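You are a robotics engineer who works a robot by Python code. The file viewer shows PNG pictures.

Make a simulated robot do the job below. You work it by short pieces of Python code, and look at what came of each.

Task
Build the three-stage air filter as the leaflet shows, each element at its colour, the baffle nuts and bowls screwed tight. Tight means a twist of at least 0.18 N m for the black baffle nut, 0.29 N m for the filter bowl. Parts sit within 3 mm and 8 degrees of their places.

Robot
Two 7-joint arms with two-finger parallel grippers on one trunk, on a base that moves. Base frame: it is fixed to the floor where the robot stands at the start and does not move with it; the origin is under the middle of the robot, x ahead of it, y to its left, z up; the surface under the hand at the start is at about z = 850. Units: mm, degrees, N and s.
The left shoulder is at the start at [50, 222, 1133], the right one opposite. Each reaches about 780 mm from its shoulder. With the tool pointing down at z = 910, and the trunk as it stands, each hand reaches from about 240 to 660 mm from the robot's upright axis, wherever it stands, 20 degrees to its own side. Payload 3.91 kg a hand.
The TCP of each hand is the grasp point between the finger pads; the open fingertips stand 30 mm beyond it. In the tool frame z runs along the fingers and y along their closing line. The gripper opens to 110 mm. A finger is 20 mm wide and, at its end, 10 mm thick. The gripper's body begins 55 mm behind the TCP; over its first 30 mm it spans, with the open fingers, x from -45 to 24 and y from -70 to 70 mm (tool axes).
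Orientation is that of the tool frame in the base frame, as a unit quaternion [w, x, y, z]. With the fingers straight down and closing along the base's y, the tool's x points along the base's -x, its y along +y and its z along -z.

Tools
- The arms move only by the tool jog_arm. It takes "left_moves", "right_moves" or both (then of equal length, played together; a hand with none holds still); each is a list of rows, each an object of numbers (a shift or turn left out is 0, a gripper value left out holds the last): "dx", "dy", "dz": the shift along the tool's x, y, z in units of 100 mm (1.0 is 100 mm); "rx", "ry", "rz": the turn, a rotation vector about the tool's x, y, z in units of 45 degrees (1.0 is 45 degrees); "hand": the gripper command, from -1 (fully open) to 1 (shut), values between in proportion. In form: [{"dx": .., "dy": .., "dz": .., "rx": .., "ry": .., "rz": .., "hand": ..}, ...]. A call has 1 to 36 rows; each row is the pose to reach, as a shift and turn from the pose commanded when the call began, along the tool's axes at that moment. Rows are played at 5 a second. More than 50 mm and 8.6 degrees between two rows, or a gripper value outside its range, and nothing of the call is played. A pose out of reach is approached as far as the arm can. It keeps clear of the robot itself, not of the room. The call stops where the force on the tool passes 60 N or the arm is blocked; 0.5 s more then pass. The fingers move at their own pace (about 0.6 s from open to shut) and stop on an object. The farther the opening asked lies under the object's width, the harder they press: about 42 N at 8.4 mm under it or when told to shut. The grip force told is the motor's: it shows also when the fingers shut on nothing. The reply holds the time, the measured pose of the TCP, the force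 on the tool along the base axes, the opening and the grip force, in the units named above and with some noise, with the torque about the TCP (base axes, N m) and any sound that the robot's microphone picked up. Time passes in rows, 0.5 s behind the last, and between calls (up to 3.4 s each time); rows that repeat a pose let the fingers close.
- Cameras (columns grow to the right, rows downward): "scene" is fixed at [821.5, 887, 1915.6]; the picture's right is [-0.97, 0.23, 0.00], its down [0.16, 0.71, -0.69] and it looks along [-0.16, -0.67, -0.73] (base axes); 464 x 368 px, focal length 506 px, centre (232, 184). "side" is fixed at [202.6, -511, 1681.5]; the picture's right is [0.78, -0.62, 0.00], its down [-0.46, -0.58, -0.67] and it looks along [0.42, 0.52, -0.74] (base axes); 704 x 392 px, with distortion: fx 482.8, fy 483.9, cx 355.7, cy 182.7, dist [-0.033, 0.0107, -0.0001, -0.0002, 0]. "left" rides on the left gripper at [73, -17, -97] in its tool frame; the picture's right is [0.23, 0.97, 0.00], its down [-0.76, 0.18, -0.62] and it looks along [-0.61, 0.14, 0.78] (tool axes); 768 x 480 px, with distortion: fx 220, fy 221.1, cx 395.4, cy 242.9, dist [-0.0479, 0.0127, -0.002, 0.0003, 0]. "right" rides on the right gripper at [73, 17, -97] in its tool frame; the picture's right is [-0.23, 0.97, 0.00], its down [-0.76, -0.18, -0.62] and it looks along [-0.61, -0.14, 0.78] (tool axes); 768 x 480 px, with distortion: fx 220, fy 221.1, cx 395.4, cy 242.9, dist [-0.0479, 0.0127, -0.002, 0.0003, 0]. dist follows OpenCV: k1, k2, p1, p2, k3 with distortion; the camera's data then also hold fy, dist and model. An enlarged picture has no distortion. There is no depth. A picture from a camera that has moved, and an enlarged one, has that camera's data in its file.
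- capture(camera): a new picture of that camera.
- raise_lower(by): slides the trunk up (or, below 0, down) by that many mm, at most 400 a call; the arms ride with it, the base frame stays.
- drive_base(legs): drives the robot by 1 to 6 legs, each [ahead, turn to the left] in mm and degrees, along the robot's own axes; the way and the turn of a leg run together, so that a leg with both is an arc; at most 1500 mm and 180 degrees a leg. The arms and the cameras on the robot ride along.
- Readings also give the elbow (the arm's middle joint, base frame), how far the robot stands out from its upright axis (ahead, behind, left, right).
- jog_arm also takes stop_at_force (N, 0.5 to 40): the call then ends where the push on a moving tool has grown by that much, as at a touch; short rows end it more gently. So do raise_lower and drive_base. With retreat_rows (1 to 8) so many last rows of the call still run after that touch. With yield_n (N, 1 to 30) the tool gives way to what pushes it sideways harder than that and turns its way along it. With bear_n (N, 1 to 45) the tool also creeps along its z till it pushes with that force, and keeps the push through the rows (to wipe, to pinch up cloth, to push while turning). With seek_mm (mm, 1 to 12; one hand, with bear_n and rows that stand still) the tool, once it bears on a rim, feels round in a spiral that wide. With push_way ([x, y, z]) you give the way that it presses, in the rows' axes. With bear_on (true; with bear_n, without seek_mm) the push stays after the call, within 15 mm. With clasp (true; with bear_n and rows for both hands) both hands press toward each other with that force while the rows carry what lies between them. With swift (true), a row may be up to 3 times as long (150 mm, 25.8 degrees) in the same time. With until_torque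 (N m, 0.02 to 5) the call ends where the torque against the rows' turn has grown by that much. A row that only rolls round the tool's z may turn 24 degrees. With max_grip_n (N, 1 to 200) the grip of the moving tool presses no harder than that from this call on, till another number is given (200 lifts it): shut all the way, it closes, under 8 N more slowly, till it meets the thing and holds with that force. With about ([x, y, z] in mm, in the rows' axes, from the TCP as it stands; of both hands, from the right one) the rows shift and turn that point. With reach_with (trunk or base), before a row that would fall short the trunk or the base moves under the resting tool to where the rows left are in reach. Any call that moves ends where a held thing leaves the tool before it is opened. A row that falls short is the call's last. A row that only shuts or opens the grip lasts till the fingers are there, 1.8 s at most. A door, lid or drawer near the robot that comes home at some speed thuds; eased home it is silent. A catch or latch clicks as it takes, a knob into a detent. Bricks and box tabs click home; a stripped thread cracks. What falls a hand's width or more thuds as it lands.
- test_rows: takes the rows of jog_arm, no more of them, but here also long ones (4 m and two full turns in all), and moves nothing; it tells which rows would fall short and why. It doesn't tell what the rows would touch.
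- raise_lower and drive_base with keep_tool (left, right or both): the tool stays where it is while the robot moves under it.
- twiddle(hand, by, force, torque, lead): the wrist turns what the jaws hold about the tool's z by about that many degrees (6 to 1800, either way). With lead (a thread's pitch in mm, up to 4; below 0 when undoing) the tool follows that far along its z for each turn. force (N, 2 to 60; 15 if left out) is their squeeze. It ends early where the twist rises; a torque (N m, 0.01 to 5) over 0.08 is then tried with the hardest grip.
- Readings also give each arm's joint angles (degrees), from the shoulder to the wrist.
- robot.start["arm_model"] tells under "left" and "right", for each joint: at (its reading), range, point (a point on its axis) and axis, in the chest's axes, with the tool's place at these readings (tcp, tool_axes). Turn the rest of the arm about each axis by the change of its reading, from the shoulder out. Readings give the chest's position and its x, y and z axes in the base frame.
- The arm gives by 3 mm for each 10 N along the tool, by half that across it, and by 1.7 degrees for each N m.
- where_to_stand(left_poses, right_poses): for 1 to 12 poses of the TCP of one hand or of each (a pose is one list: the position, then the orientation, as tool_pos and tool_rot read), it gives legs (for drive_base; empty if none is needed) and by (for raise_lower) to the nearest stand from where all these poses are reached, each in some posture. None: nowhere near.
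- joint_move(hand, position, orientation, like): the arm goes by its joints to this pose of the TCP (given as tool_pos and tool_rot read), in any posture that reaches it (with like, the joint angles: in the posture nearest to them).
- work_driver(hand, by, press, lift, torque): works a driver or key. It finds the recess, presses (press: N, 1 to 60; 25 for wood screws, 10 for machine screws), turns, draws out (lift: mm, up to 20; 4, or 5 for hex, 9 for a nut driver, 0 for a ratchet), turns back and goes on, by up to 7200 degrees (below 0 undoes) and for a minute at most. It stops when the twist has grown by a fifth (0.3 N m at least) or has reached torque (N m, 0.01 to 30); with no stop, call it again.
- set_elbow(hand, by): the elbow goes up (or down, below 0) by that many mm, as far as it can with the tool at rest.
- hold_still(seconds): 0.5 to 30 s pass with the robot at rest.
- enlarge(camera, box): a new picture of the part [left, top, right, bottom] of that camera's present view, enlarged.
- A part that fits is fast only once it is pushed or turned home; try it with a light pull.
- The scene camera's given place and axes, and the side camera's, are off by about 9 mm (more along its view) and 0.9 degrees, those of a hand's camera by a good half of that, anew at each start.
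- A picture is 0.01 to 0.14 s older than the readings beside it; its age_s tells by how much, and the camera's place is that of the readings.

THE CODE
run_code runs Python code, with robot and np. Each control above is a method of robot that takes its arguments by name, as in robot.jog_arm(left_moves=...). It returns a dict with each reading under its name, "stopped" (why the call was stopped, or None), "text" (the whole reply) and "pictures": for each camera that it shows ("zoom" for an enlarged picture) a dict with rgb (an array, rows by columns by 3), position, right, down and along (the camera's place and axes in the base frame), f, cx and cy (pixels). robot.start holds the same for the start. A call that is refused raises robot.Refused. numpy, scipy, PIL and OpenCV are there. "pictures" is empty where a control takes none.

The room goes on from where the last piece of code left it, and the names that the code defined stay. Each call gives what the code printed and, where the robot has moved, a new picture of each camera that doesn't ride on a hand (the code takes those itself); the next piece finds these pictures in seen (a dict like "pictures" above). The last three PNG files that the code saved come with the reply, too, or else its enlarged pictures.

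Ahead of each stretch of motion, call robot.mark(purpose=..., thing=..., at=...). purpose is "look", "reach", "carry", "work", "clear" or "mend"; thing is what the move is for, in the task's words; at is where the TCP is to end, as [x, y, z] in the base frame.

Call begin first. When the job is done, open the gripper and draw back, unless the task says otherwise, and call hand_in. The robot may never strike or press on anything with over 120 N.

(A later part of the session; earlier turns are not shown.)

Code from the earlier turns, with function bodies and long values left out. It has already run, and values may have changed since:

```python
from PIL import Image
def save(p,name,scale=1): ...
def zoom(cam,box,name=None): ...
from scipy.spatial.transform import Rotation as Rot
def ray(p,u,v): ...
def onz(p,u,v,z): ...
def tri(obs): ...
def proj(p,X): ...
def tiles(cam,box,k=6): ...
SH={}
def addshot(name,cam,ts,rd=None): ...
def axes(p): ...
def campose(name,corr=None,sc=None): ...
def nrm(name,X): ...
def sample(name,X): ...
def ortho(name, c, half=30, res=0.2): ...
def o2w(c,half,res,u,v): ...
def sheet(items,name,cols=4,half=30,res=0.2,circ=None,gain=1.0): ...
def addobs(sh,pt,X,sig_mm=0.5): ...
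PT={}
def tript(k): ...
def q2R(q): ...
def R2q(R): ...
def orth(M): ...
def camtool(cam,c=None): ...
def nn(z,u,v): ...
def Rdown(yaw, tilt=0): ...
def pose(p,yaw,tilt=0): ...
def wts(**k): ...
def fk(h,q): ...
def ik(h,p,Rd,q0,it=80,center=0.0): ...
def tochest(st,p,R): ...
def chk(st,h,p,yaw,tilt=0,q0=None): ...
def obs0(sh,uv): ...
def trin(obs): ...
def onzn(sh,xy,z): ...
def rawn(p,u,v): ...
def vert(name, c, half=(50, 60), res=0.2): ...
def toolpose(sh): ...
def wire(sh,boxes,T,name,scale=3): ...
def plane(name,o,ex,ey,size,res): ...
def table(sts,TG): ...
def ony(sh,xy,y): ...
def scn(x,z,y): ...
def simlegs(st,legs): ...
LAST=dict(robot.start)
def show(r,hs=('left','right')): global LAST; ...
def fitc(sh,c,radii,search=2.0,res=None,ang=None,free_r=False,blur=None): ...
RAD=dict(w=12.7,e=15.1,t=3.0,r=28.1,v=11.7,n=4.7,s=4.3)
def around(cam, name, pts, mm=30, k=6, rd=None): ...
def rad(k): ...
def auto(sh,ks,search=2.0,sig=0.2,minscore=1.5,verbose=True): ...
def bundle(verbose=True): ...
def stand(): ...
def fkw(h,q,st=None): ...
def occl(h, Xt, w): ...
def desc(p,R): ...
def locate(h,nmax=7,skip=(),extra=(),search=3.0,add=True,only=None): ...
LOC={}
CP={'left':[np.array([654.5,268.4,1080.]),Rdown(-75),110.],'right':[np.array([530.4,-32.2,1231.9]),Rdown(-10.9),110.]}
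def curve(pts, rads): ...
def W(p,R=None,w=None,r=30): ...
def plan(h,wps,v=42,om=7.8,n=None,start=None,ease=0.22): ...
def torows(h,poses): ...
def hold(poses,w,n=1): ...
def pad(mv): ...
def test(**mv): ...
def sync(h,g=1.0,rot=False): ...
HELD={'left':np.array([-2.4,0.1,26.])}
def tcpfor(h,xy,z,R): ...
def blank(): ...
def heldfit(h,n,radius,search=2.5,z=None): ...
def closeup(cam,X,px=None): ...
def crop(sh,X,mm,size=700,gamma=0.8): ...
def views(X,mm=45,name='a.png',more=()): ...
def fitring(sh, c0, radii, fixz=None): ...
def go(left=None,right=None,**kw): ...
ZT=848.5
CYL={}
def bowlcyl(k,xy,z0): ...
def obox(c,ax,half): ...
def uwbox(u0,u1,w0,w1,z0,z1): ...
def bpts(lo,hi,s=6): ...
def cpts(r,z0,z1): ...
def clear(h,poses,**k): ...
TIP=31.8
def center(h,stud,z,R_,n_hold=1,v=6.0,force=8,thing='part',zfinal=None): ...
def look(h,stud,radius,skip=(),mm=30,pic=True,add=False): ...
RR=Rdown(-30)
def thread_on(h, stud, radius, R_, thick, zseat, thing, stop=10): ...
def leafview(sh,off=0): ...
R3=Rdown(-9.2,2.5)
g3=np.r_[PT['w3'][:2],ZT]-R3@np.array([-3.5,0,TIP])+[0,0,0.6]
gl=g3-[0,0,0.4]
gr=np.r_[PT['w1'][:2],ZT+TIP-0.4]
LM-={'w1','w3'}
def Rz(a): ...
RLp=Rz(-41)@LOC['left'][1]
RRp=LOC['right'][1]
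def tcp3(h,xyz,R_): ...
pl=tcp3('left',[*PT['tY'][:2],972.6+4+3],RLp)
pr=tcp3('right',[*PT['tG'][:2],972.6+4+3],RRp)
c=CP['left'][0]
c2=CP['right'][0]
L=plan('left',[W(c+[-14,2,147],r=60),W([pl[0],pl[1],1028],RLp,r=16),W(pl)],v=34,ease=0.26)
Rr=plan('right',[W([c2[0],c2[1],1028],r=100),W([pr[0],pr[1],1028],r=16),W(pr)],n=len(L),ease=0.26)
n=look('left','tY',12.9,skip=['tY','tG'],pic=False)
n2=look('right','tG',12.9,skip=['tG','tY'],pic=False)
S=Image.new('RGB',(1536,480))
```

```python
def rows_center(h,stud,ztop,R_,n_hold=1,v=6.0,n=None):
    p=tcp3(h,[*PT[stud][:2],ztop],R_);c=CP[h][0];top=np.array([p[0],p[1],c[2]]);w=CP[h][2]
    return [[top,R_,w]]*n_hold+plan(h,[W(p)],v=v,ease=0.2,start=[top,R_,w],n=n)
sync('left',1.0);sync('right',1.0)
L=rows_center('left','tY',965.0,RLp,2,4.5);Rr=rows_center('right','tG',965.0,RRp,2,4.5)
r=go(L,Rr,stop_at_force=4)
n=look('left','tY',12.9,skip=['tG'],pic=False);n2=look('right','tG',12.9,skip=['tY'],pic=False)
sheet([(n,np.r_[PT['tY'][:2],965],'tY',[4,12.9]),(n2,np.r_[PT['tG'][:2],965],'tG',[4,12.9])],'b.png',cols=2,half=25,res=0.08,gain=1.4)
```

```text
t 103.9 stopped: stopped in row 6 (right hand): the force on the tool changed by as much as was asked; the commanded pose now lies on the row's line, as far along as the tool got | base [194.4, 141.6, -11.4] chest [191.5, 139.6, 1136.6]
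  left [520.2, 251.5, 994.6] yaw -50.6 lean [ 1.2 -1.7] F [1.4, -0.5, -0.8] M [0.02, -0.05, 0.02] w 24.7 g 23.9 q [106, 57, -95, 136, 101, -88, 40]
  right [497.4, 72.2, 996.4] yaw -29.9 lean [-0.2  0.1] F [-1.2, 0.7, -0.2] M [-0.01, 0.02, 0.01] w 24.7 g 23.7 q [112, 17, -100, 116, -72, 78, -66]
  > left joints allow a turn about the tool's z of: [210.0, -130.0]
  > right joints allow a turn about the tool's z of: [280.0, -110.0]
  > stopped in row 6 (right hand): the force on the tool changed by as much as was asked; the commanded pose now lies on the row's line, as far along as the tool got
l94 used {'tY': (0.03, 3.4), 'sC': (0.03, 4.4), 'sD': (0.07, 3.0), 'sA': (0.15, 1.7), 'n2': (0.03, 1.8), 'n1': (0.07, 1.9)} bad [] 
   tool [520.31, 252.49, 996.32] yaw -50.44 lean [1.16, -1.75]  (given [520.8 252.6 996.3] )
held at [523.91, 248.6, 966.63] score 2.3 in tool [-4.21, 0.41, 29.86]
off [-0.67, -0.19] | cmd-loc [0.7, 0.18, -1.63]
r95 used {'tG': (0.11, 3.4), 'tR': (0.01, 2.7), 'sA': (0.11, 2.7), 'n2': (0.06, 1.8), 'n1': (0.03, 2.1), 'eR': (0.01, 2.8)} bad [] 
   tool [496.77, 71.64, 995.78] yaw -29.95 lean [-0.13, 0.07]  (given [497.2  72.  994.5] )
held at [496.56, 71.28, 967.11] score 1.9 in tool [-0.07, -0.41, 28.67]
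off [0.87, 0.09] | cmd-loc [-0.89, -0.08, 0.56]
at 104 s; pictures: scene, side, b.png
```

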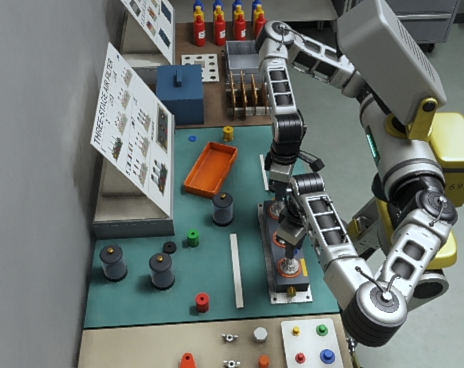

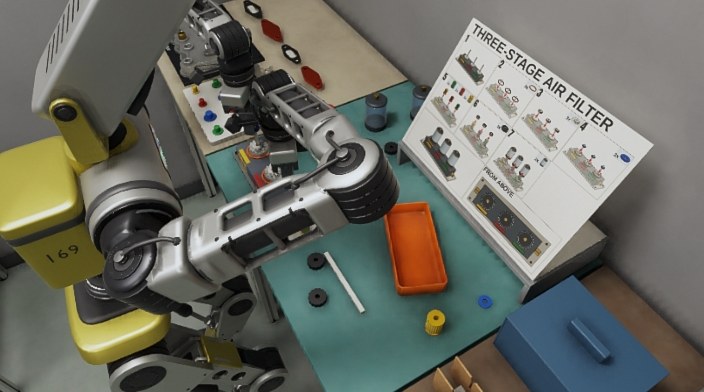

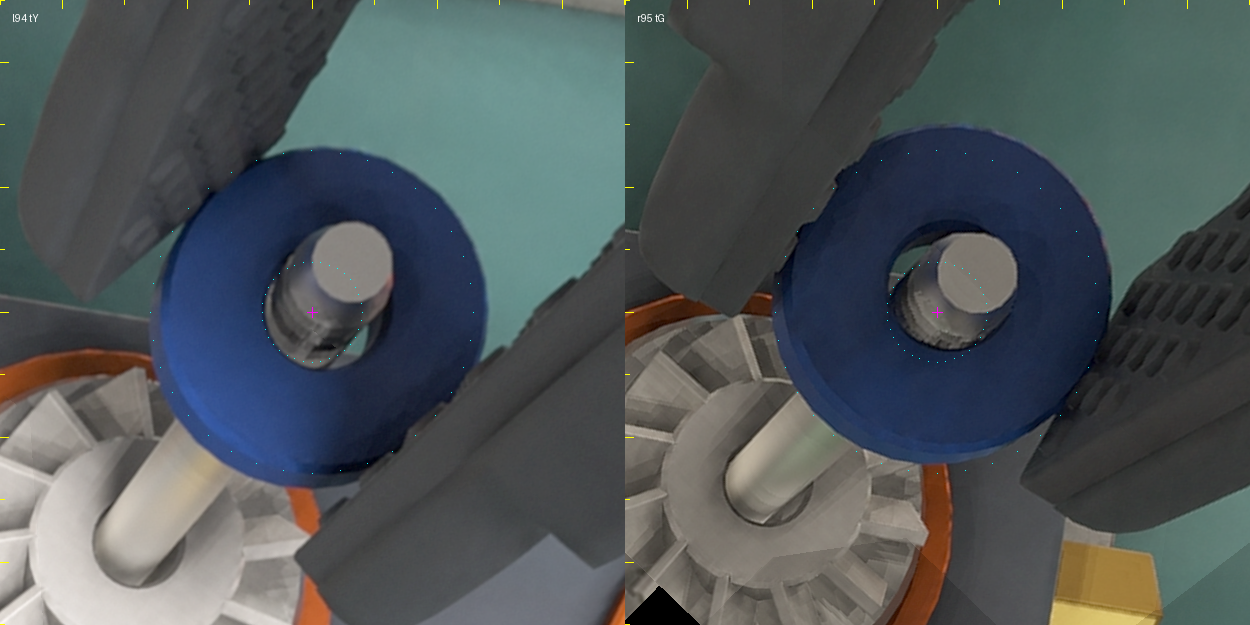

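```python
sync('left',1.0);sync('right',1.0)
CP['left'][0][:2]+=[-0.2,0.05];CP['right'][0][:2]+=[0.2,-0.05]
L=rows_center('left','tY',918.4,RLp,2,6);Rr=rows_center('right','tG',918.4,RRp,2,6)
r=go(L,Rr,stop_at_force=8)
n=look('left','tY',12.9,skip=['tG'],pic=False);n2=look('right','tG',12.9,skip=['tY'],pic=False)
sheet([(n,LOC['left'][0]+LOC['left'][1]@HELD['left'],'Y',[12.9]),(n2,LOC['right'][0]+LOC['right'][1]@HELD['right'],'G',[12.9])],'b.png',cols=2,half=30,res=0.09,gain=1.4)
```

```text
t 106.9 stopped: None | base [194.4, 141.7, -11.4] chest [191.1, 139.8, 1136.8]
  left [521.1, 253.2, 949.3] yaw -50.5 lean [ 1.2 -1.7] F [0.1, -0.4, 3.8] M [0.0, 0.02, 0.03] w 24.7 g 23.6 q [99, 56, -99, 137, 91, -84, 41]
  right [495.8, 72.6, 947.3] yaw -29.9 lean [0.  0.1] F [1.1, 1.4, 5.6] M [-0.02, 0.01, 0.04] w 24.7 g 23.1 q [107, 16, -105, 117, -80, 73, -64]
  > left joints allow a turn about the tool's z of: [210.0, -130.0]
  > right joints allow a turn about the tool's z of: [280.0, -110.0]
l96 used {'sC': (0.06, 4.0), 'sD': (0.04, 2.7), 'sA': (0.09, 1.8), 'n2': (0.06, 1.9)} bad [] 
   tool [520.66, 251.97, 949.02] yaw -50.39 lean [1.22, -1.76]  (given [522.1 250.1 949.8] )
held at [524.16, 248.03, 919.33] score 1.7 in tool [-4.16, 0.28, 29.86]
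off [-0.41, -0.75] | cmd-loc [0.31, 0.71, -0.93]
r97 used {'tG': (0.17, 1.9), 'tR': (0.05, 2.5), 'n2': (0.06, 1.6), 'n1': (0.05, 1.6)} bad ['sA'] 
   tool [495.32, 72.09, 947.86] yaw -30.04 lean [0.07, 0.15]  (given [495.8  71.3 947.3] )
held at [495.24, 71.8, 919.2] score 1.7 in tool [-0.08, -0.37, 28.67]
off [-0.45, 0.61] | cmd-loc [0.56, -0.55, -0.8]
at 107 s; pictures: scene, side, b.png
```

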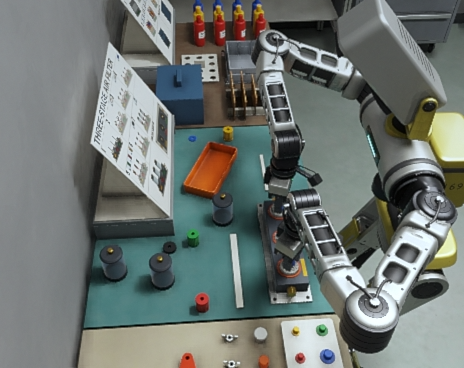

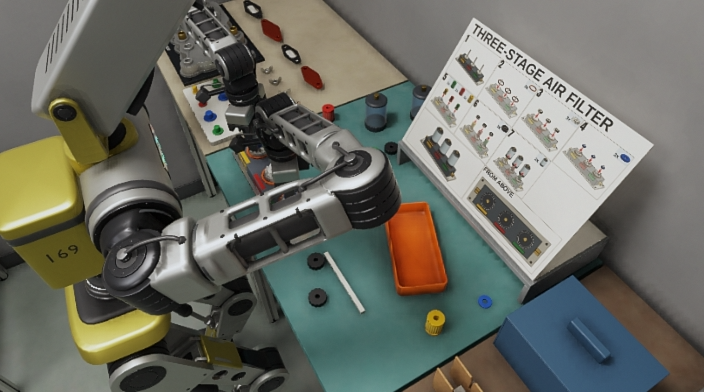

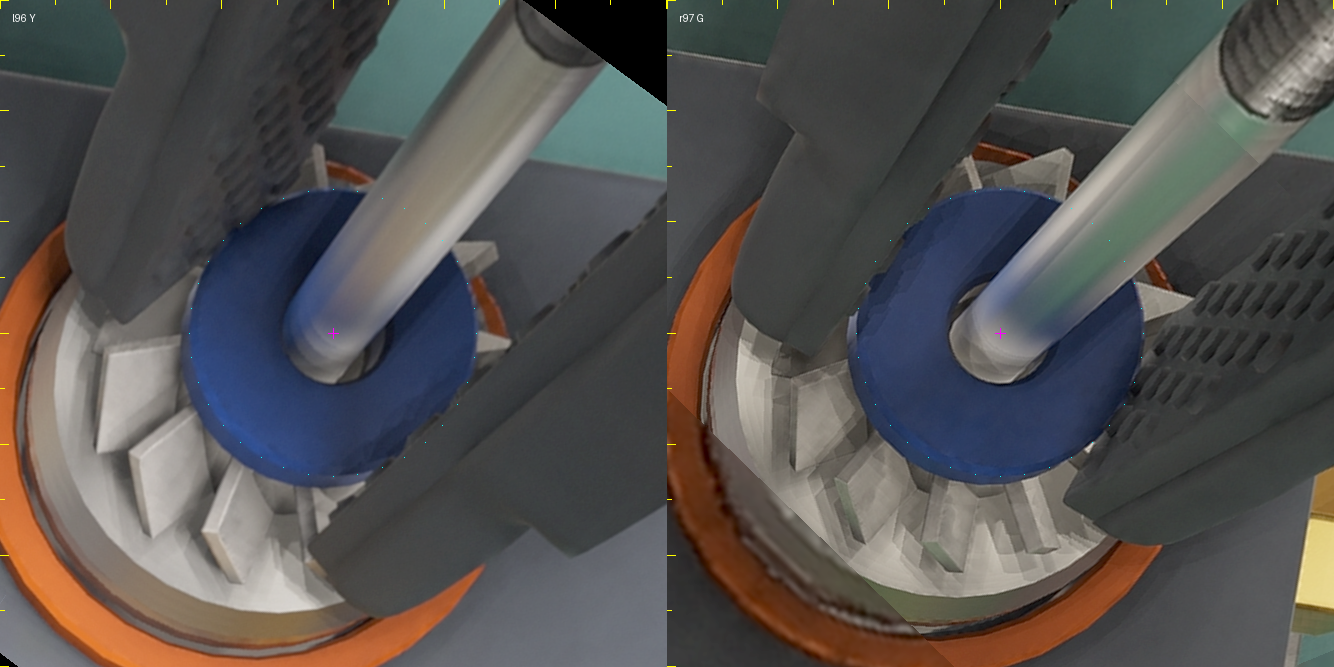

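```python
for c_ in 'GY': CYL['st'+c_].append((PT['b'+c_][:2],13,915,919))
c=CP['left'][0]+[0,0,1.5];c2=CP['right'][0]+[0,0,1.5]
RL=Rdown(-45);RR=Rdown(-30);xl=PT['eR'][:2];xr=PT['w2'][:2]
Rr=[[c2,RRp,40.]]+plan('right',[W([c2[0],c2[1],1028],r=22),W([*xr,1028],RR,r=90),W([*xr,897],w=38)],v=40,start=[c2,RRp,40.],ease=0.24)
L=[[c,RLp,40.]]+plan('left',[W([c[0],c[1],1028],r=22),W([*xl,1028],RL,w=48,r=70),W([*xl,932])],n=len(Rr)-1,start=[c,RLp,40.],ease=0.24)
print(len(Rr));clear('left',L);clear('right',Rr+plan('right',[W([*xr,880.3])],start=Rr[-1]),show_n=6);test(left=L,right=Rr)
robot.mark(purpose='reach',thing='blue washer',at=[*map(float,xr),880])
r=go(L,Rr)
n=locate('left',6,extra=[PT['eR']],search=4.5);n2=locate('right',6,extra=[PT['w2']],search=4.5)
S=Image.new('RGB',(1536,480));S.paste(Image.fromarray(SH[n]['raw']['rgb']),(0,0));S.paste(Image.fromarray(SH[n2]['raw']['rgb']),(768,0));S.save('a.png')
ns=views(PT['bR']+[0,0,10],125,'b.png')
print(CP['left'][0]-LOC['left'][0],CP['right'][0]-LOC['right'][0])
```

```text
21
clear left [('stY', 1.2), ('eR', 15.3), ('beige', 15.6), ('manifold', 19.7)]
clear right [('stG', 0.4), ('w2', 6.1), ('bluebox', 12.7), ('standtop', 14.7), ('manifold', 19.1), ('leaflet', 19.8)]
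test: every row is in reach
t 111.6 stopped: None | base [194.4, 141.6, -11.4] chest [191.0, 139.0, 1137.8]
  left [744.9, 278.2, 929.7] yaw -45.2 lean [0.1 0.1] F [-0.7, -0.1, 0.4] M [0.02, -0.04, 0.0] w 47.8 g 0.1 q [93, 43, -98, 83, 93, -84, 6]
  right [659.2, -326.6, 897.4] yaw -29.8 lean [0. 0.] F [0.9, 0.5, -0.2] M [-0.03, -0.01, 0.0] w 39.0 g 0.1 q [92, 46, -105, 62, -82, 79, -146]
  > left joints allow a turn about the tool's z of: [170.0, -160.0]
  > right joints allow a turn about the tool's z of: [320.0, -20.0]
l98 used {'eR': (0.02, 2.5)} bad [] 
   tool [745.17, 277.08, 930.08] yaw -45.25 lean [0.05, 0.02]  (given [745.6 277.5 930.2] )
r99 used {'w2': (0.03, 2.3)} bad [] 
   tool [658.43, -325.7, 897.15] yaw -29.82 lean [0.0, 0.04]  (given [ 659.6 -324.3  897.1] )
[0.3 1.3 1.9] [ 0.8 -0.4 -0.2]
at 112 s; pictures: scene, side, a.png, b.png
```

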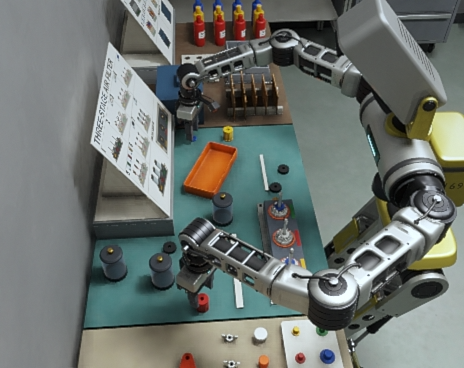

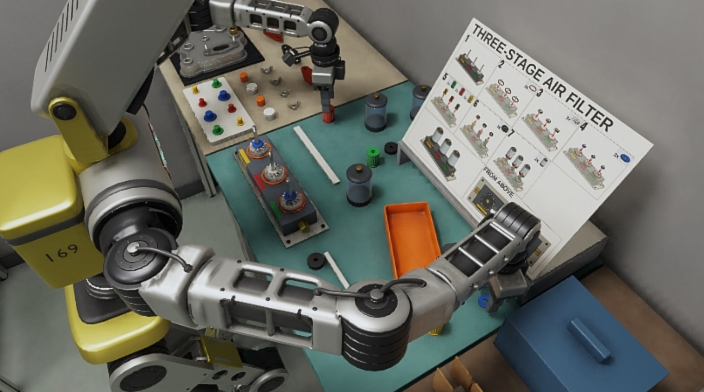

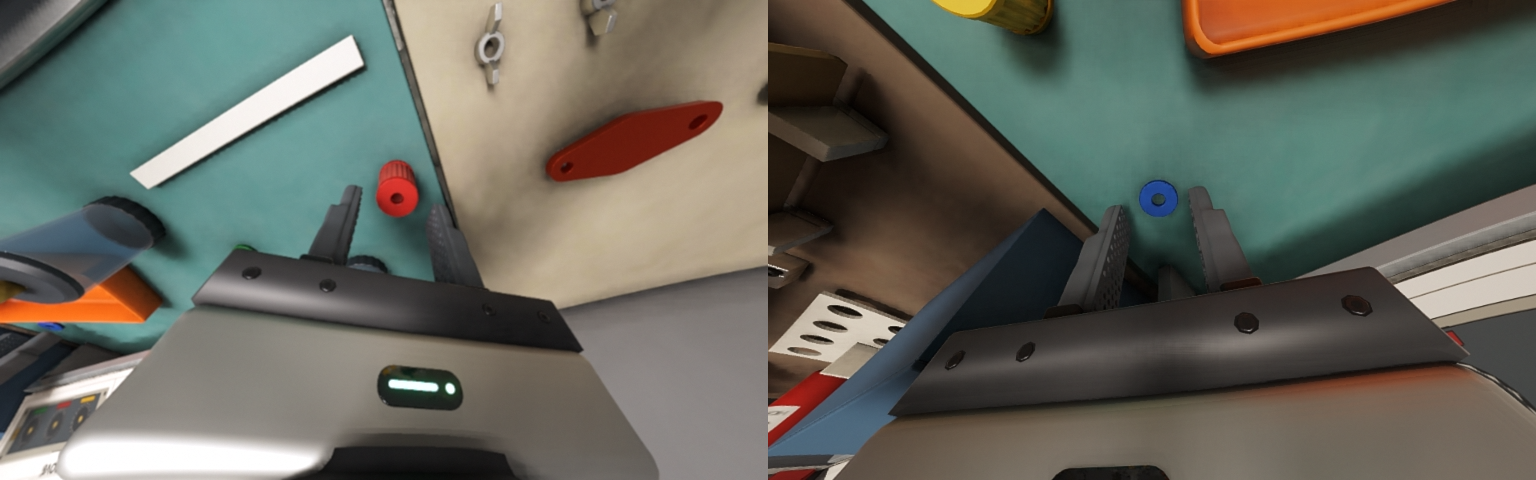

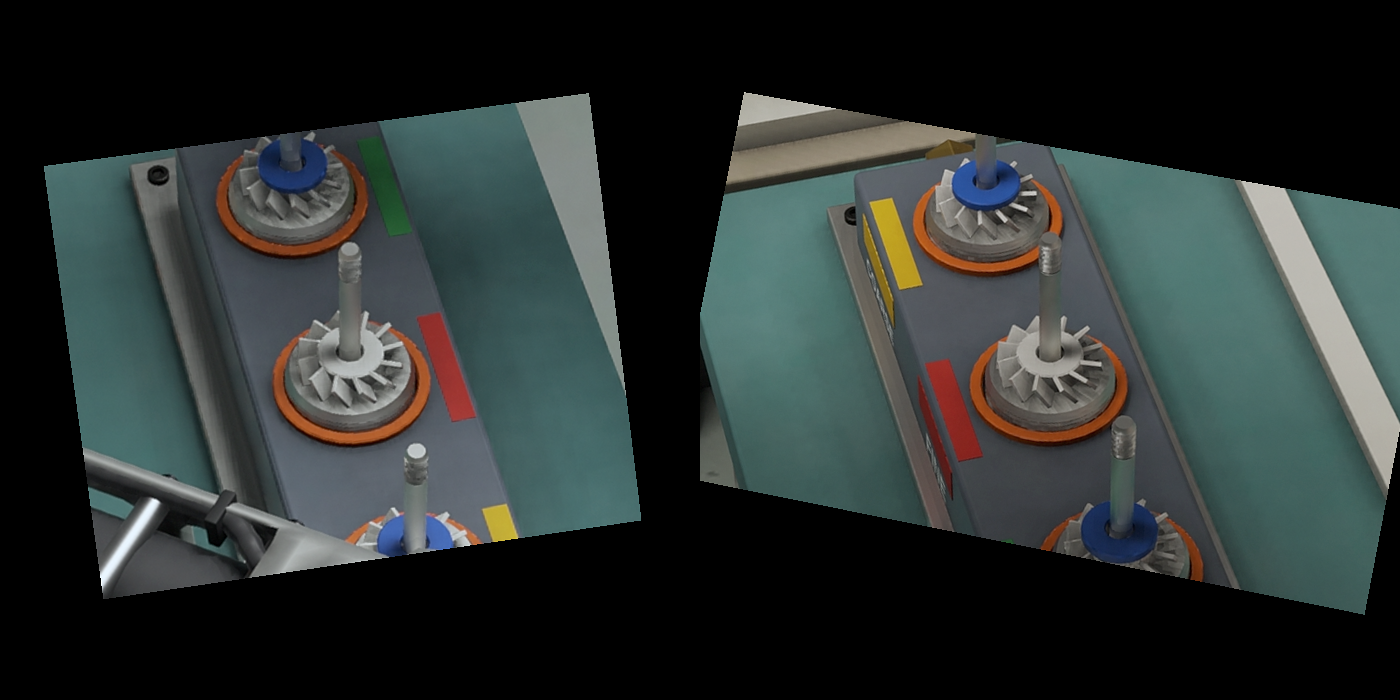

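```python
sync('left',0.9);sync('right',0.9)
gl=np.r_[xl,885.0];gr=np.r_[xr,ZT+TIP-0.7]
L=plan('left',[W([*xl,922],r=3),W(gl,w=42)],v=11);Rr=plan('right',[W(gr+[0,0,12],r=3),W(gr,w=35)],n=len(L))
robot.mark(purpose='reach',thing='blue washer',at=gr.tolist())
r=go(L,Rr)
n=locate('left',6,extra=[PT['eR']],add=False);n2=locate('right',6,extra=[PT['w2']],add=False)
sheet([(n,PT['eR'],'eR',[15.4]),(n2,PT['w2'],'w2',[12.9])],'b.png',cols=2,half=35,res=0.1)
```

```text
t 113.1 stopped: None | base [194.4, 141.6, -11.4] chest [190.6, 141.0, 1139.0]
  left [746.2, 279.1, 887.1] yaw -45.2 lean [0.1 0.1] F [-0.5, 0.1, -0.5] M [-0.01, 0.03, -0.01] w 42.5 g 0.0 q [89, 42, -101, 81, 91, -79, 5]
  right [659.0, -325.6, 879.5] yaw -29.8 lean [0. 0.] F [-0.6, 1.0, 0.7] M [-0.01, 0.02, -0.02] w 35.6 g 0.1 q [91, 45, -107, 61, -81, 76, -146]
  > left joints allow a turn about the tool's z of: [170.0, -160.0]
  > right joints allow a turn about the tool's z of: [320.0, -20.0]
l102 used {'eR': (0.01, 2.4)} bad [] 
   tool [745.44, 278.15, 886.86] yaw -45.15 lean [0.21, -0.11]  (given [745.4 277.9 886.9] )
r103 used {'w2': (0.04, 2.2)} bad [] 
   tool [658.67, -325.71, 879.28] yaw -29.90 lean [0.03, 0.09]  (given [ 659.4 -323.6  878.7] )
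at 113 s; pictures: scene, side, b.png
```

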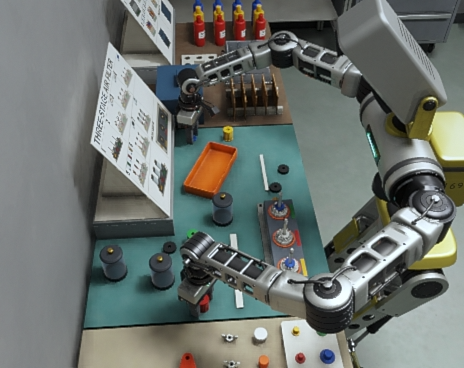

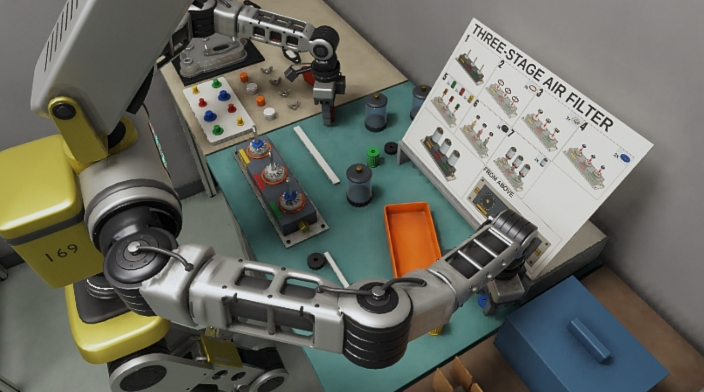

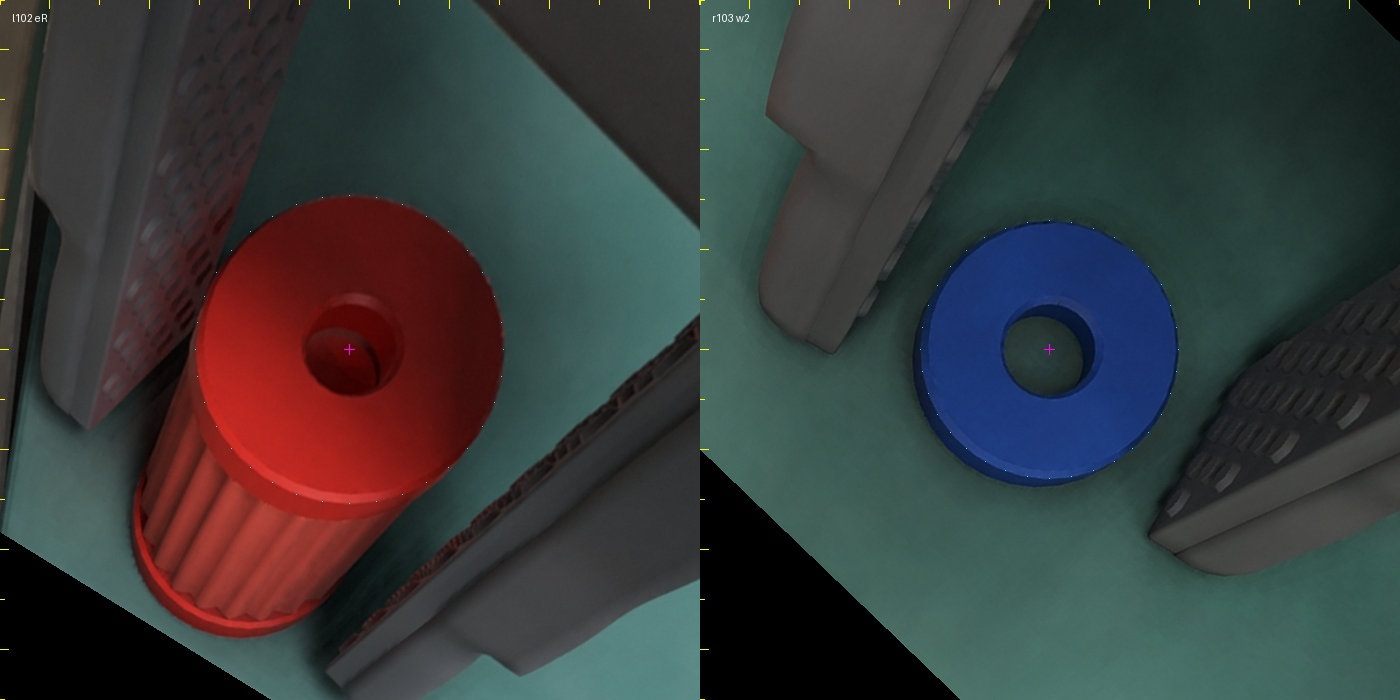

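```python
pl=CP['left'][0]+[0,0.1,-5.0];pr=CP['right'][0]+[0.3,-0.3,-0.5]
L=[[pl,RL,42.],[pl,RL,0.]];Rr=[[pr,RR,35.],[pr,RR,0.]]
LM-={'w2','eR'};CYL.pop('w2');CYL.pop('eR')
r=go(L,Rr,max_grip_n=25)
assert 23<r['right_grip_width']<27 and 28<r['left_grip_width']<33
n=locate('left',6,extra=[PT['eR']],add=False);n2=locate('right',6,extra=[PT['w2']],add=False)
def grabfit(h,k,nm):
    X,s,rr=fitc(nm,PT[k],rad(k),2.5,free_r=True);HELD[h]=(X-LOC[h][0])@LOC[h][1];print(h,X,'score %.2f r %.3f'%(s,rr),HELD[h].round(2).tolist())
grabfit('left','eR',n);grabfit('right','w2',n2)
RRp=Rz(8)@RR
pr=tcp3('right',[*PT['tR'][:2],972.6+6+3],RRp);c2=CP['right'][0]
Rr=plan('right',[W(c2+[-12,8,150],r=80),W([pr[0],pr[1],1030],RRp,r=16),W(pr)],v=40,ease=0.26)
clear('right',Rr,held=(13,29,32));test(right=Rr)
```

```text
t 114.0 stopped: None | base [194.4, 141.6, -11.4] chest [190.6, 141.0, 1138.9]
  left [745.6, 278.0, 881.0] yaw -45.2 lean [ 0.2 -0.1] F [-0.6, -0.1, 0.2] M [0.0, 0.03, 0.02] w 29.0 g 19.1 q [89, 42, -101, 81, 91, -78, 5]
  right [659.8, -325.9, 879.2] yaw -29.9 lean [0. 0.] F [0.0, 0.3, 2.6] M [0.01, 0.03, 0.03] w 24.7 g 24.6 q [91, 45, -107, 61, -81, 76, -146]
  > left joints allow a turn about the tool's z of: [170.0, -160.0]
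  > right joints allow a turn about the tool's z of: [320.0, -20.0]
l104 used {} bad [] 
   tool [745.22, 278.29, 882.68] yaw -45.22 lean [0.37, -0.1]  (given [745.2 278.3 882.7] )
r105 used {} bad [] 
   tool [660.51, -324.88, 878.94] yaw -29.89 lean [0.06, 0.02]  (given [ 660.5 -324.9  878.9] )
left [745.6 278.5 887.5] score 2.28 r 15.511 [-0.21, 0.43, -4.8]
right [ 659.9 -324.8  851.4] score 2.04 r 12.753 [0.56, -0.24, 27.54]
clear right [('stR', 9.6), ('bluebox', 12.5), ('standtop', 14.9), ('leaflet', 19.8)]
test: every row is in reach
at 114 s; pictures: scene, side, 663_zoom.png, 666_zoom.png
```

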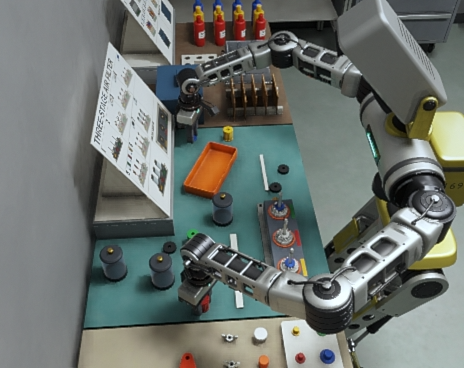

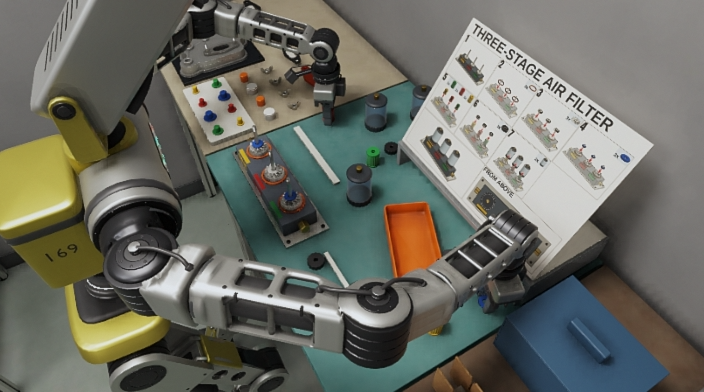

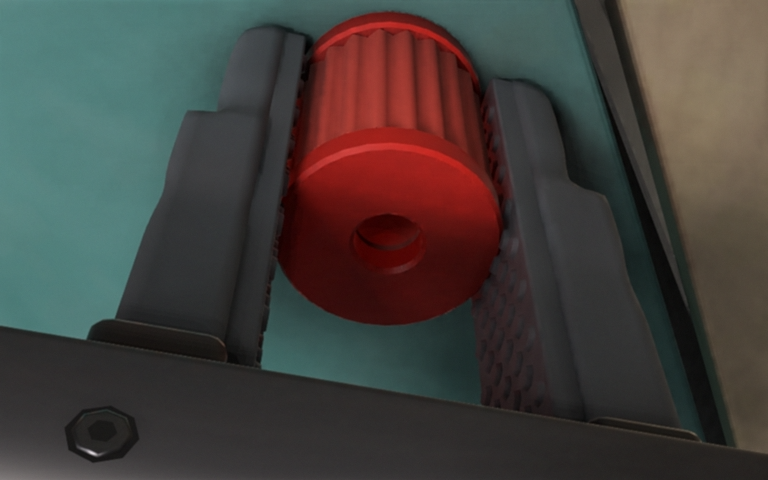

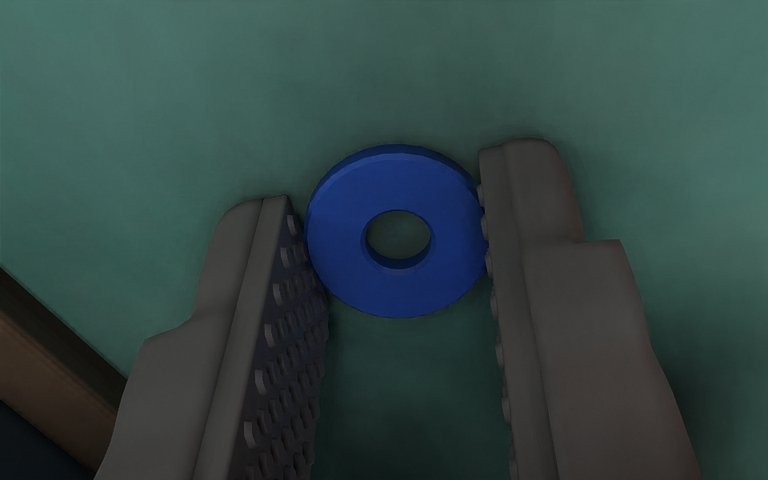

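```python
print(fitc('l102',PT['eR'],15.4,1,free_r=True),fitc('l98',PT['eR'],15.4,1,free_r=True))
def grabfit(h,k,nm,rt=None):
    X,s,rr=fitc(nm,PT[k],rad(k),2.5,free_r=True);o,_=campose(nm);X2=o+(X-o)*(rt or rad(k))/rr
    HELD[h]=(X2-LOC[h][0])@LOC[h][1];print(h,X,'score %.2f r %.3f'%(s,rr),'in tool',HELD[h].round(2).tolist())
grabfit('left','eR',n,15.41);grabfit('right','w2',n2,12.91)
CP['right'][0][2]=880.2-0.8
pr=tcp3('right',[*PT['tR'][:2],972.6+6+3],RRp);c2=CP['right'][0]
Rr=plan('right',[W(c2+[-12,8,150],r=80),W([pr[0],pr[1],1030],RRp,r=16),W(pr)],v=40,ease=0.26)
robot.mark(purpose='carry',thing='blue washer',at=[float(pr[0]),float(pr[1]),948])
r=go(right=Rr)
n2=look('right','tR',12.9,skip=['tR'],pic=False)
sheet([(n2,PT['tR'],'tR',[3])],'b.png',cols=1,half=25,res=0.08,gain=1.3);save(SH[n2]['raw'],'a.png')
```

```text
(array([745.4, 278.3, 887.5]), np.float64(2.4127406183400715), np.float64(15.346062467014326)) (array([745.4, 278.4, 887.5]), np.float64(2.5540020192329975), np.float64(15.339309429296959))
left [745.6 278.5 887.5] score 2.28 r 15.511 in tool [0.27, 0.31, -5.44]
right [ 659.9 -324.8  851.4] score 2.04 r 12.753 in tool [-0.23, -0.46, 28.95]
t 118.9 stopped: None | base [194.4, 141.6, -11.4] chest [191.0, 139.1, 1135.4]
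  right [510.0, 161.5, 1010.6] yaw -22.1 lean [0. 0.] F [-0.6, 0.6, 0.6] M [0.01, 0.0, 0.0] w 24.7 g 24.5 q [112, 0, -96, 100, -70, 80, -72]
  > right joints allow a turn about the tool's z of: [230.0, -100.0]
r106 used {'tY': (0.08, 2.3), 'tG': (0.01, 1.5), 'sC': (0.23, 2.8), 'sD': (0.14, 1.5), 'sA': (0.09, 1.6), 'n2': (0.11, 1.9)} bad [] 
   tool [510.08, 161.03, 1010.37] yaw -22.07 lean [-0.02, -0.05]  (given [ 511.1  162.3 1010.9] )
held at [510.1, 160.53, 981.42] score 1.8 in tool [-0.21, -0.43, 28.95]
off [-0.02, 0.53] | cmd-loc [0.0, -0.52, 0.18]
at 119 s; pictures: scene, side, b.png, a.png
```

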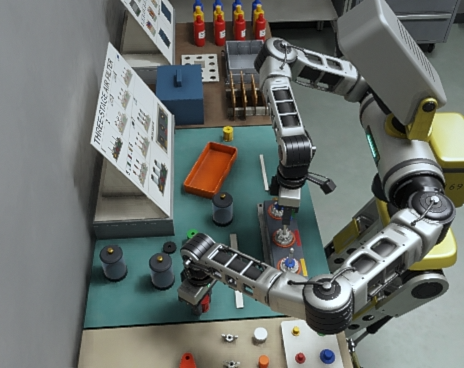

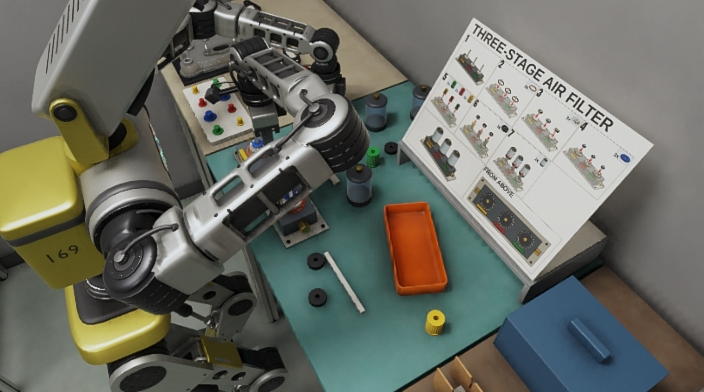

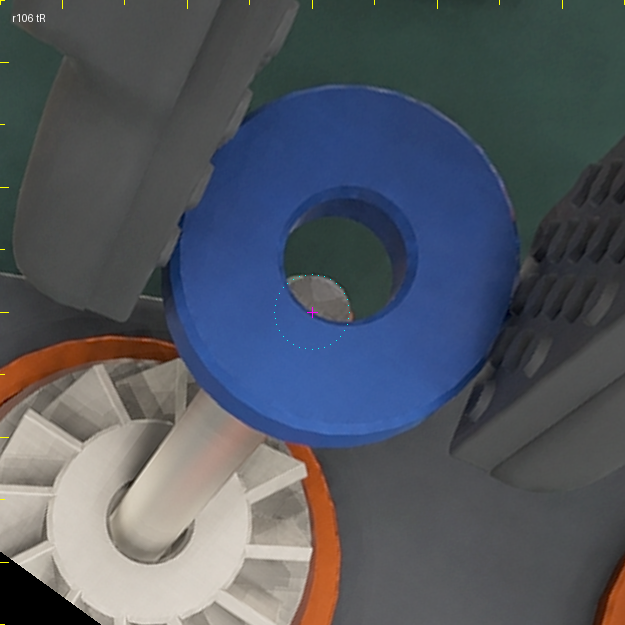

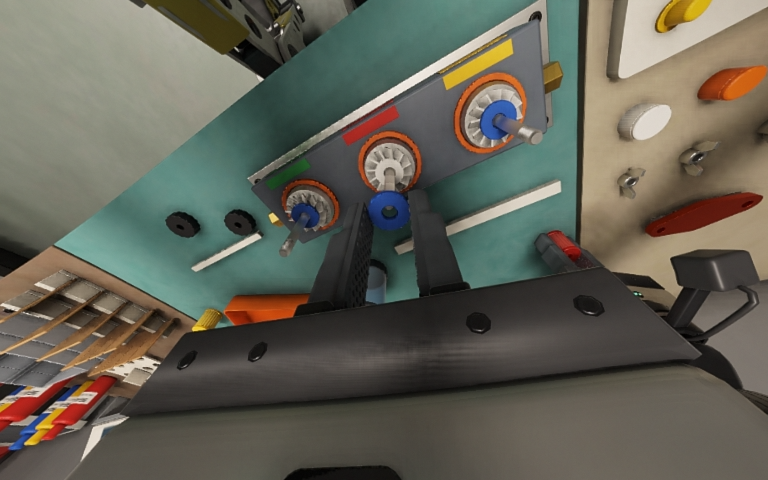

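```python
def fcomp(h):
    # the commanded pose lies beyond the hand by what a side force bends it
    F=np.array(LAST[h+'_force'][:2])
    if np.linalg.norm(F)>1.2: CP[h][0][:2]-=0.13*F
def slide(h,stud,radius,R_,z1,z2,thing,f1=5,f2=8,skip2=()):
    robot.mark(purpose='carry',thing=thing,at=tcp3(h,[*PT[stud][:2],z2],R_).tolist())
    off=np.linalg.norm((LOC[h][0]+LOC[h][1]@HELD[h]-PT[stud])[:2]);sync(h,1.0)
    r=go(**{h:rows_center(h,stud,z1,R_,int(off>0.3)+int(off>1.2),5)},stop_at_force=f1)
    n=look(h,stud,radius,skip=skip2,pic=False);X=LOC[h][0]+LOC[h][1]@HELD[h]
    if X[2]>z1+3.2: print('held up');return n
    off=np.linalg.norm((X-PT[stud])[:2]);sync(h,1.0);fcomp(h)
    r=go(**{h:rows_center(h,stud,z2,R_,int(off>0.25)+int(off>0.55),6)},stop_at_force=f2)
    return look(h,stud,radius,skip=skip2,pic=False)
n2=slide('right','tR',12.9,RRp,965.2,919.0,'blue washer')
sheet([(n2,LOC['right'][0]+LOC['right'][1]@HELD['right'],'R',[12.9])],'b.png',cols=1,half=30,res=0.09,gain=1.3)
```

```text
t 120.4 stopped: None | base [194.4, 141.6, -11.4] chest [190.9, 139.2, 1135.4]
  right [511.0, 158.8, 994.0] yaw -22.1 lean [0. 0.] F [0.3, 0.1, -0.5] M [0.0, 0.02, 0.0] w 24.7 g 24.3 q [110, 0, -98, 101, -72, 79, -71]
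  > right joints allow a turn about the tool's z of: [240.0, -100.0]
r107 used {'tR': (0.03, 3.5), 'tY': (0.14, 2.0), 'tG': (0.12, 1.4), 'sA': (0.11, 1.6), 'sC': (0.12, 2.4)} bad [] 
   tool [510.17, 159.44, 993.85] yaw -22.05 lean [-0.01, -0.01]  (given [510.8 161.2 993. ] )
held at [510.19, 158.83, 964.9] score 1.7 in tool [-0.24, -0.55, 28.95]
off [0.07, -1.17] | cmd-loc [-0.08, 1.04, 0.3]
t 123.2 stopped: None | base [194.4, 141.6, -11.4] chest [192.0, 139.5, 1136.4]
  right [510.3, 161.5, 948.9] yaw -22.1 lean [0. 0.] F [-0.3, 0.3, 0.4] M [-0.02, -0.01, -0.03] w 24.7 g 24.4 q [106, -2, -103, 102, -76, 74, -70]
  > right joints allow a turn about the tool's z of: [270.0, -100.0]
r108 used {'tR': (0.07, 2.5), 'tY': (0.01, 2.2), 'sA': (0.14, 1.7), 'n2': (0.11, 2.0), 'n1': (0.01, 2.1)} bad [] 
   tool [510.65, 161.0, 949.38] yaw -22.10 lean [-0.06, -0.05]  (given [511.  162.  948.7] )
held at [510.74, 160.47, 920.43] score 1.9 in tool [-0.3, -0.42, 28.95]
off [0.62, 0.47] | cmd-loc [-0.55, -0.4, -1.43]
at 123 s; pictures: scene, side, b.png
```

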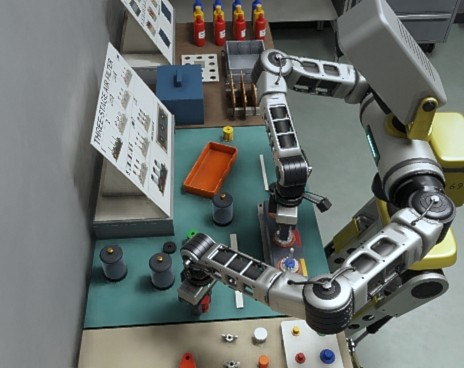

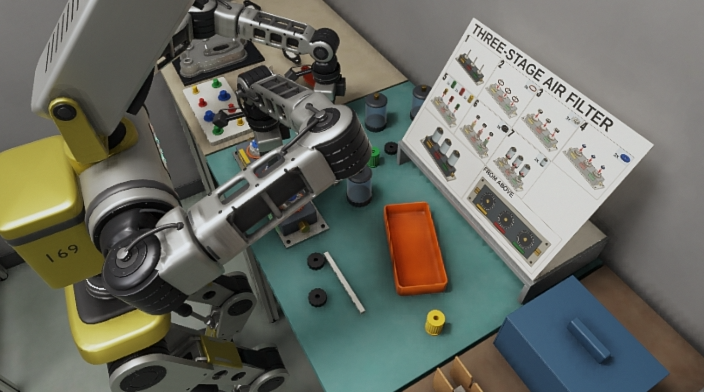

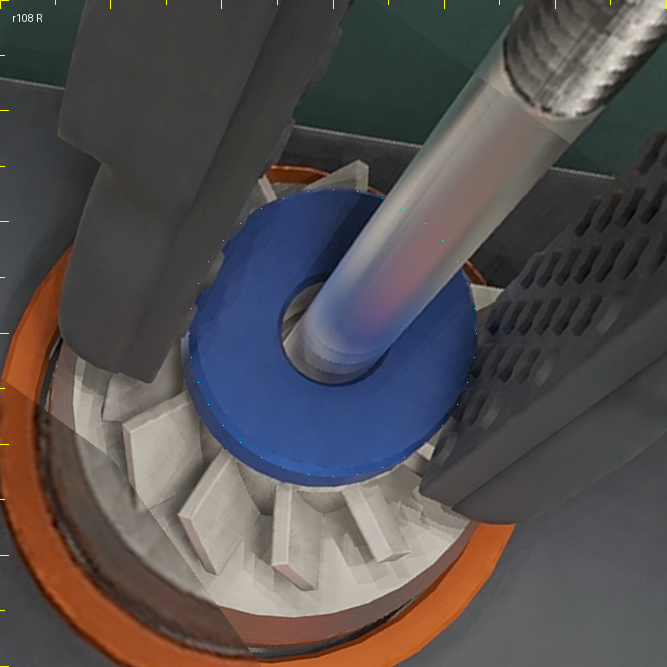

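```python
RAD['e']=15.35
def heldalong(h,z):
    o,_=camtool(h);HELD[h]=o+(HELD[h]-o)*(z-o[2])/(HELD[h][2]-o[2])
heldalong('left',-5.9);print(HELD['left'])
CYL['stR'].append((PT['bR'][:2],13,915,919))
def gap(L,Rr):
    m=pad({'l':L,'r':Rr});print('hands apart',np.round([np.linalg.norm((a[0]-b[0])[:2]) for a,b in zip(m['l'],m['r'])]).astype(int).tolist())
c2=CP['right'][0].copy();RR=Rdown(-30);xr=PT['eY'][:2]
Rr=[[c2,RRp,40.]]+plan('right',[W([c2[0],c2[1],1028],r=22),W([*xr,1028],RR,w=48,r=80),W([*xr,932])],v=40,start=[c2,RRp,40.],ease=0.24)
RLp=Rz(-5)@RL;pl=tcp3('left',[*PT['tR'][:2],972.6+6+39],RLp);c=CP['left'][0].copy()
L=[[c,RL,0.]]*4+plan('left',[W([c[0],c[1],1032],r=90),W([pl[0],pl[1],1032],RLp,r=16),W(pl)],n=len(Rr)-4,ease=0.26)
gap(L,Rr);clear('left',L,held=(15.5,-6,33));clear('right',Rr+plan('right',[W([*xr,882])],start=Rr[-1]));test(left=L,right=Rr)
robot.mark(purpose='carry',thing='red element',at=[float(pl[0]),float(pl[1]),952])
r=go(L,Rr)
n=look('left','tR',15.35,skip=['tR'],pic=True)
n2=locate('right',6,extra=[PT['eY']],search=4.5)
S=Image.new('RGB',(1536,480));S.paste(Image.fromarray(SH[n]['raw']['rgb']),(0,0));S.paste(Image.fromarray(SH[n2]['raw']['rgb']),(768,0));S.save('a.png')
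```

```text
[ 0.6  0.2 -5.9]
hands apart [263, 263, 263, 263, 264, 278, 298, 322, 347, 366, 378, 388, 400, 416, 434, 455, 468, 468, 463, 462, 462]
clear left [('stR', 12.4), ('beige', 13.2), ('b2', 51.8), ('stY', 60.0)]
clear right [('stR', 0.9), ('eY', 8.5), ('manifold', 19.6), ('stG', 23.6)]
test: every row is in reach
t 128.1 stopped: None | base [194.4, 141.6, -11.4] chest [191.7, 138.2, 1135.8]
  left [511.6, 158.6, 1011.4] yaw -50.3 lean [0.2 0.1] F [-0.3, 0.1, 0.2] M [0.02, -0.02, 0.0] w 29.0 g 24.6 q [107, 34, -93, 126, 105, -87, 53]
  right [545.9, -301.8, 929.9] yaw -30.0 lean [-0.3 -0.1] F [0.2, 0.9, 0.0] M [0.02, -0.05, 0.0] w 47.7 g 0.0 q [104, 67, -110, 99, -86, 82, -131]
  > left joints allow a turn about the tool's z of: [220.0, -160.0]
  > right joints allow a turn about the tool's z of: [300.0, -40.0]
l109 used {'tY': (0.11, 2.4), 'sC': (0.25, 2.9), 'sD': (0.16, 1.7), 'sA': (0.06, 1.7), 'n2': (0.05, 1.8), 'n1': (0.04, 2.0)} bad [] 
   tool [510.25, 158.41, 1012.05] yaw -50.27 lean [0.16, -0.0]  (given [ 510.4  157.5 1011.7] )
held at [510.06, 159.09, 1017.95] score 2.2 in tool [0.64, 0.3, -5.9]
off [-0.06, -0.91] | cmd-loc [0.09, 0.97, -0.35]
r112 used {'eY': (0.03, 2.8)} bad [] 
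   tool [546.48, -301.4, 930.93] yaw -29.96 lean [-0.26, -0.27]  (given [ 546.6 -300.6  930.7] )
at 128 s; pictures: scene, side, b.png, a.png
```

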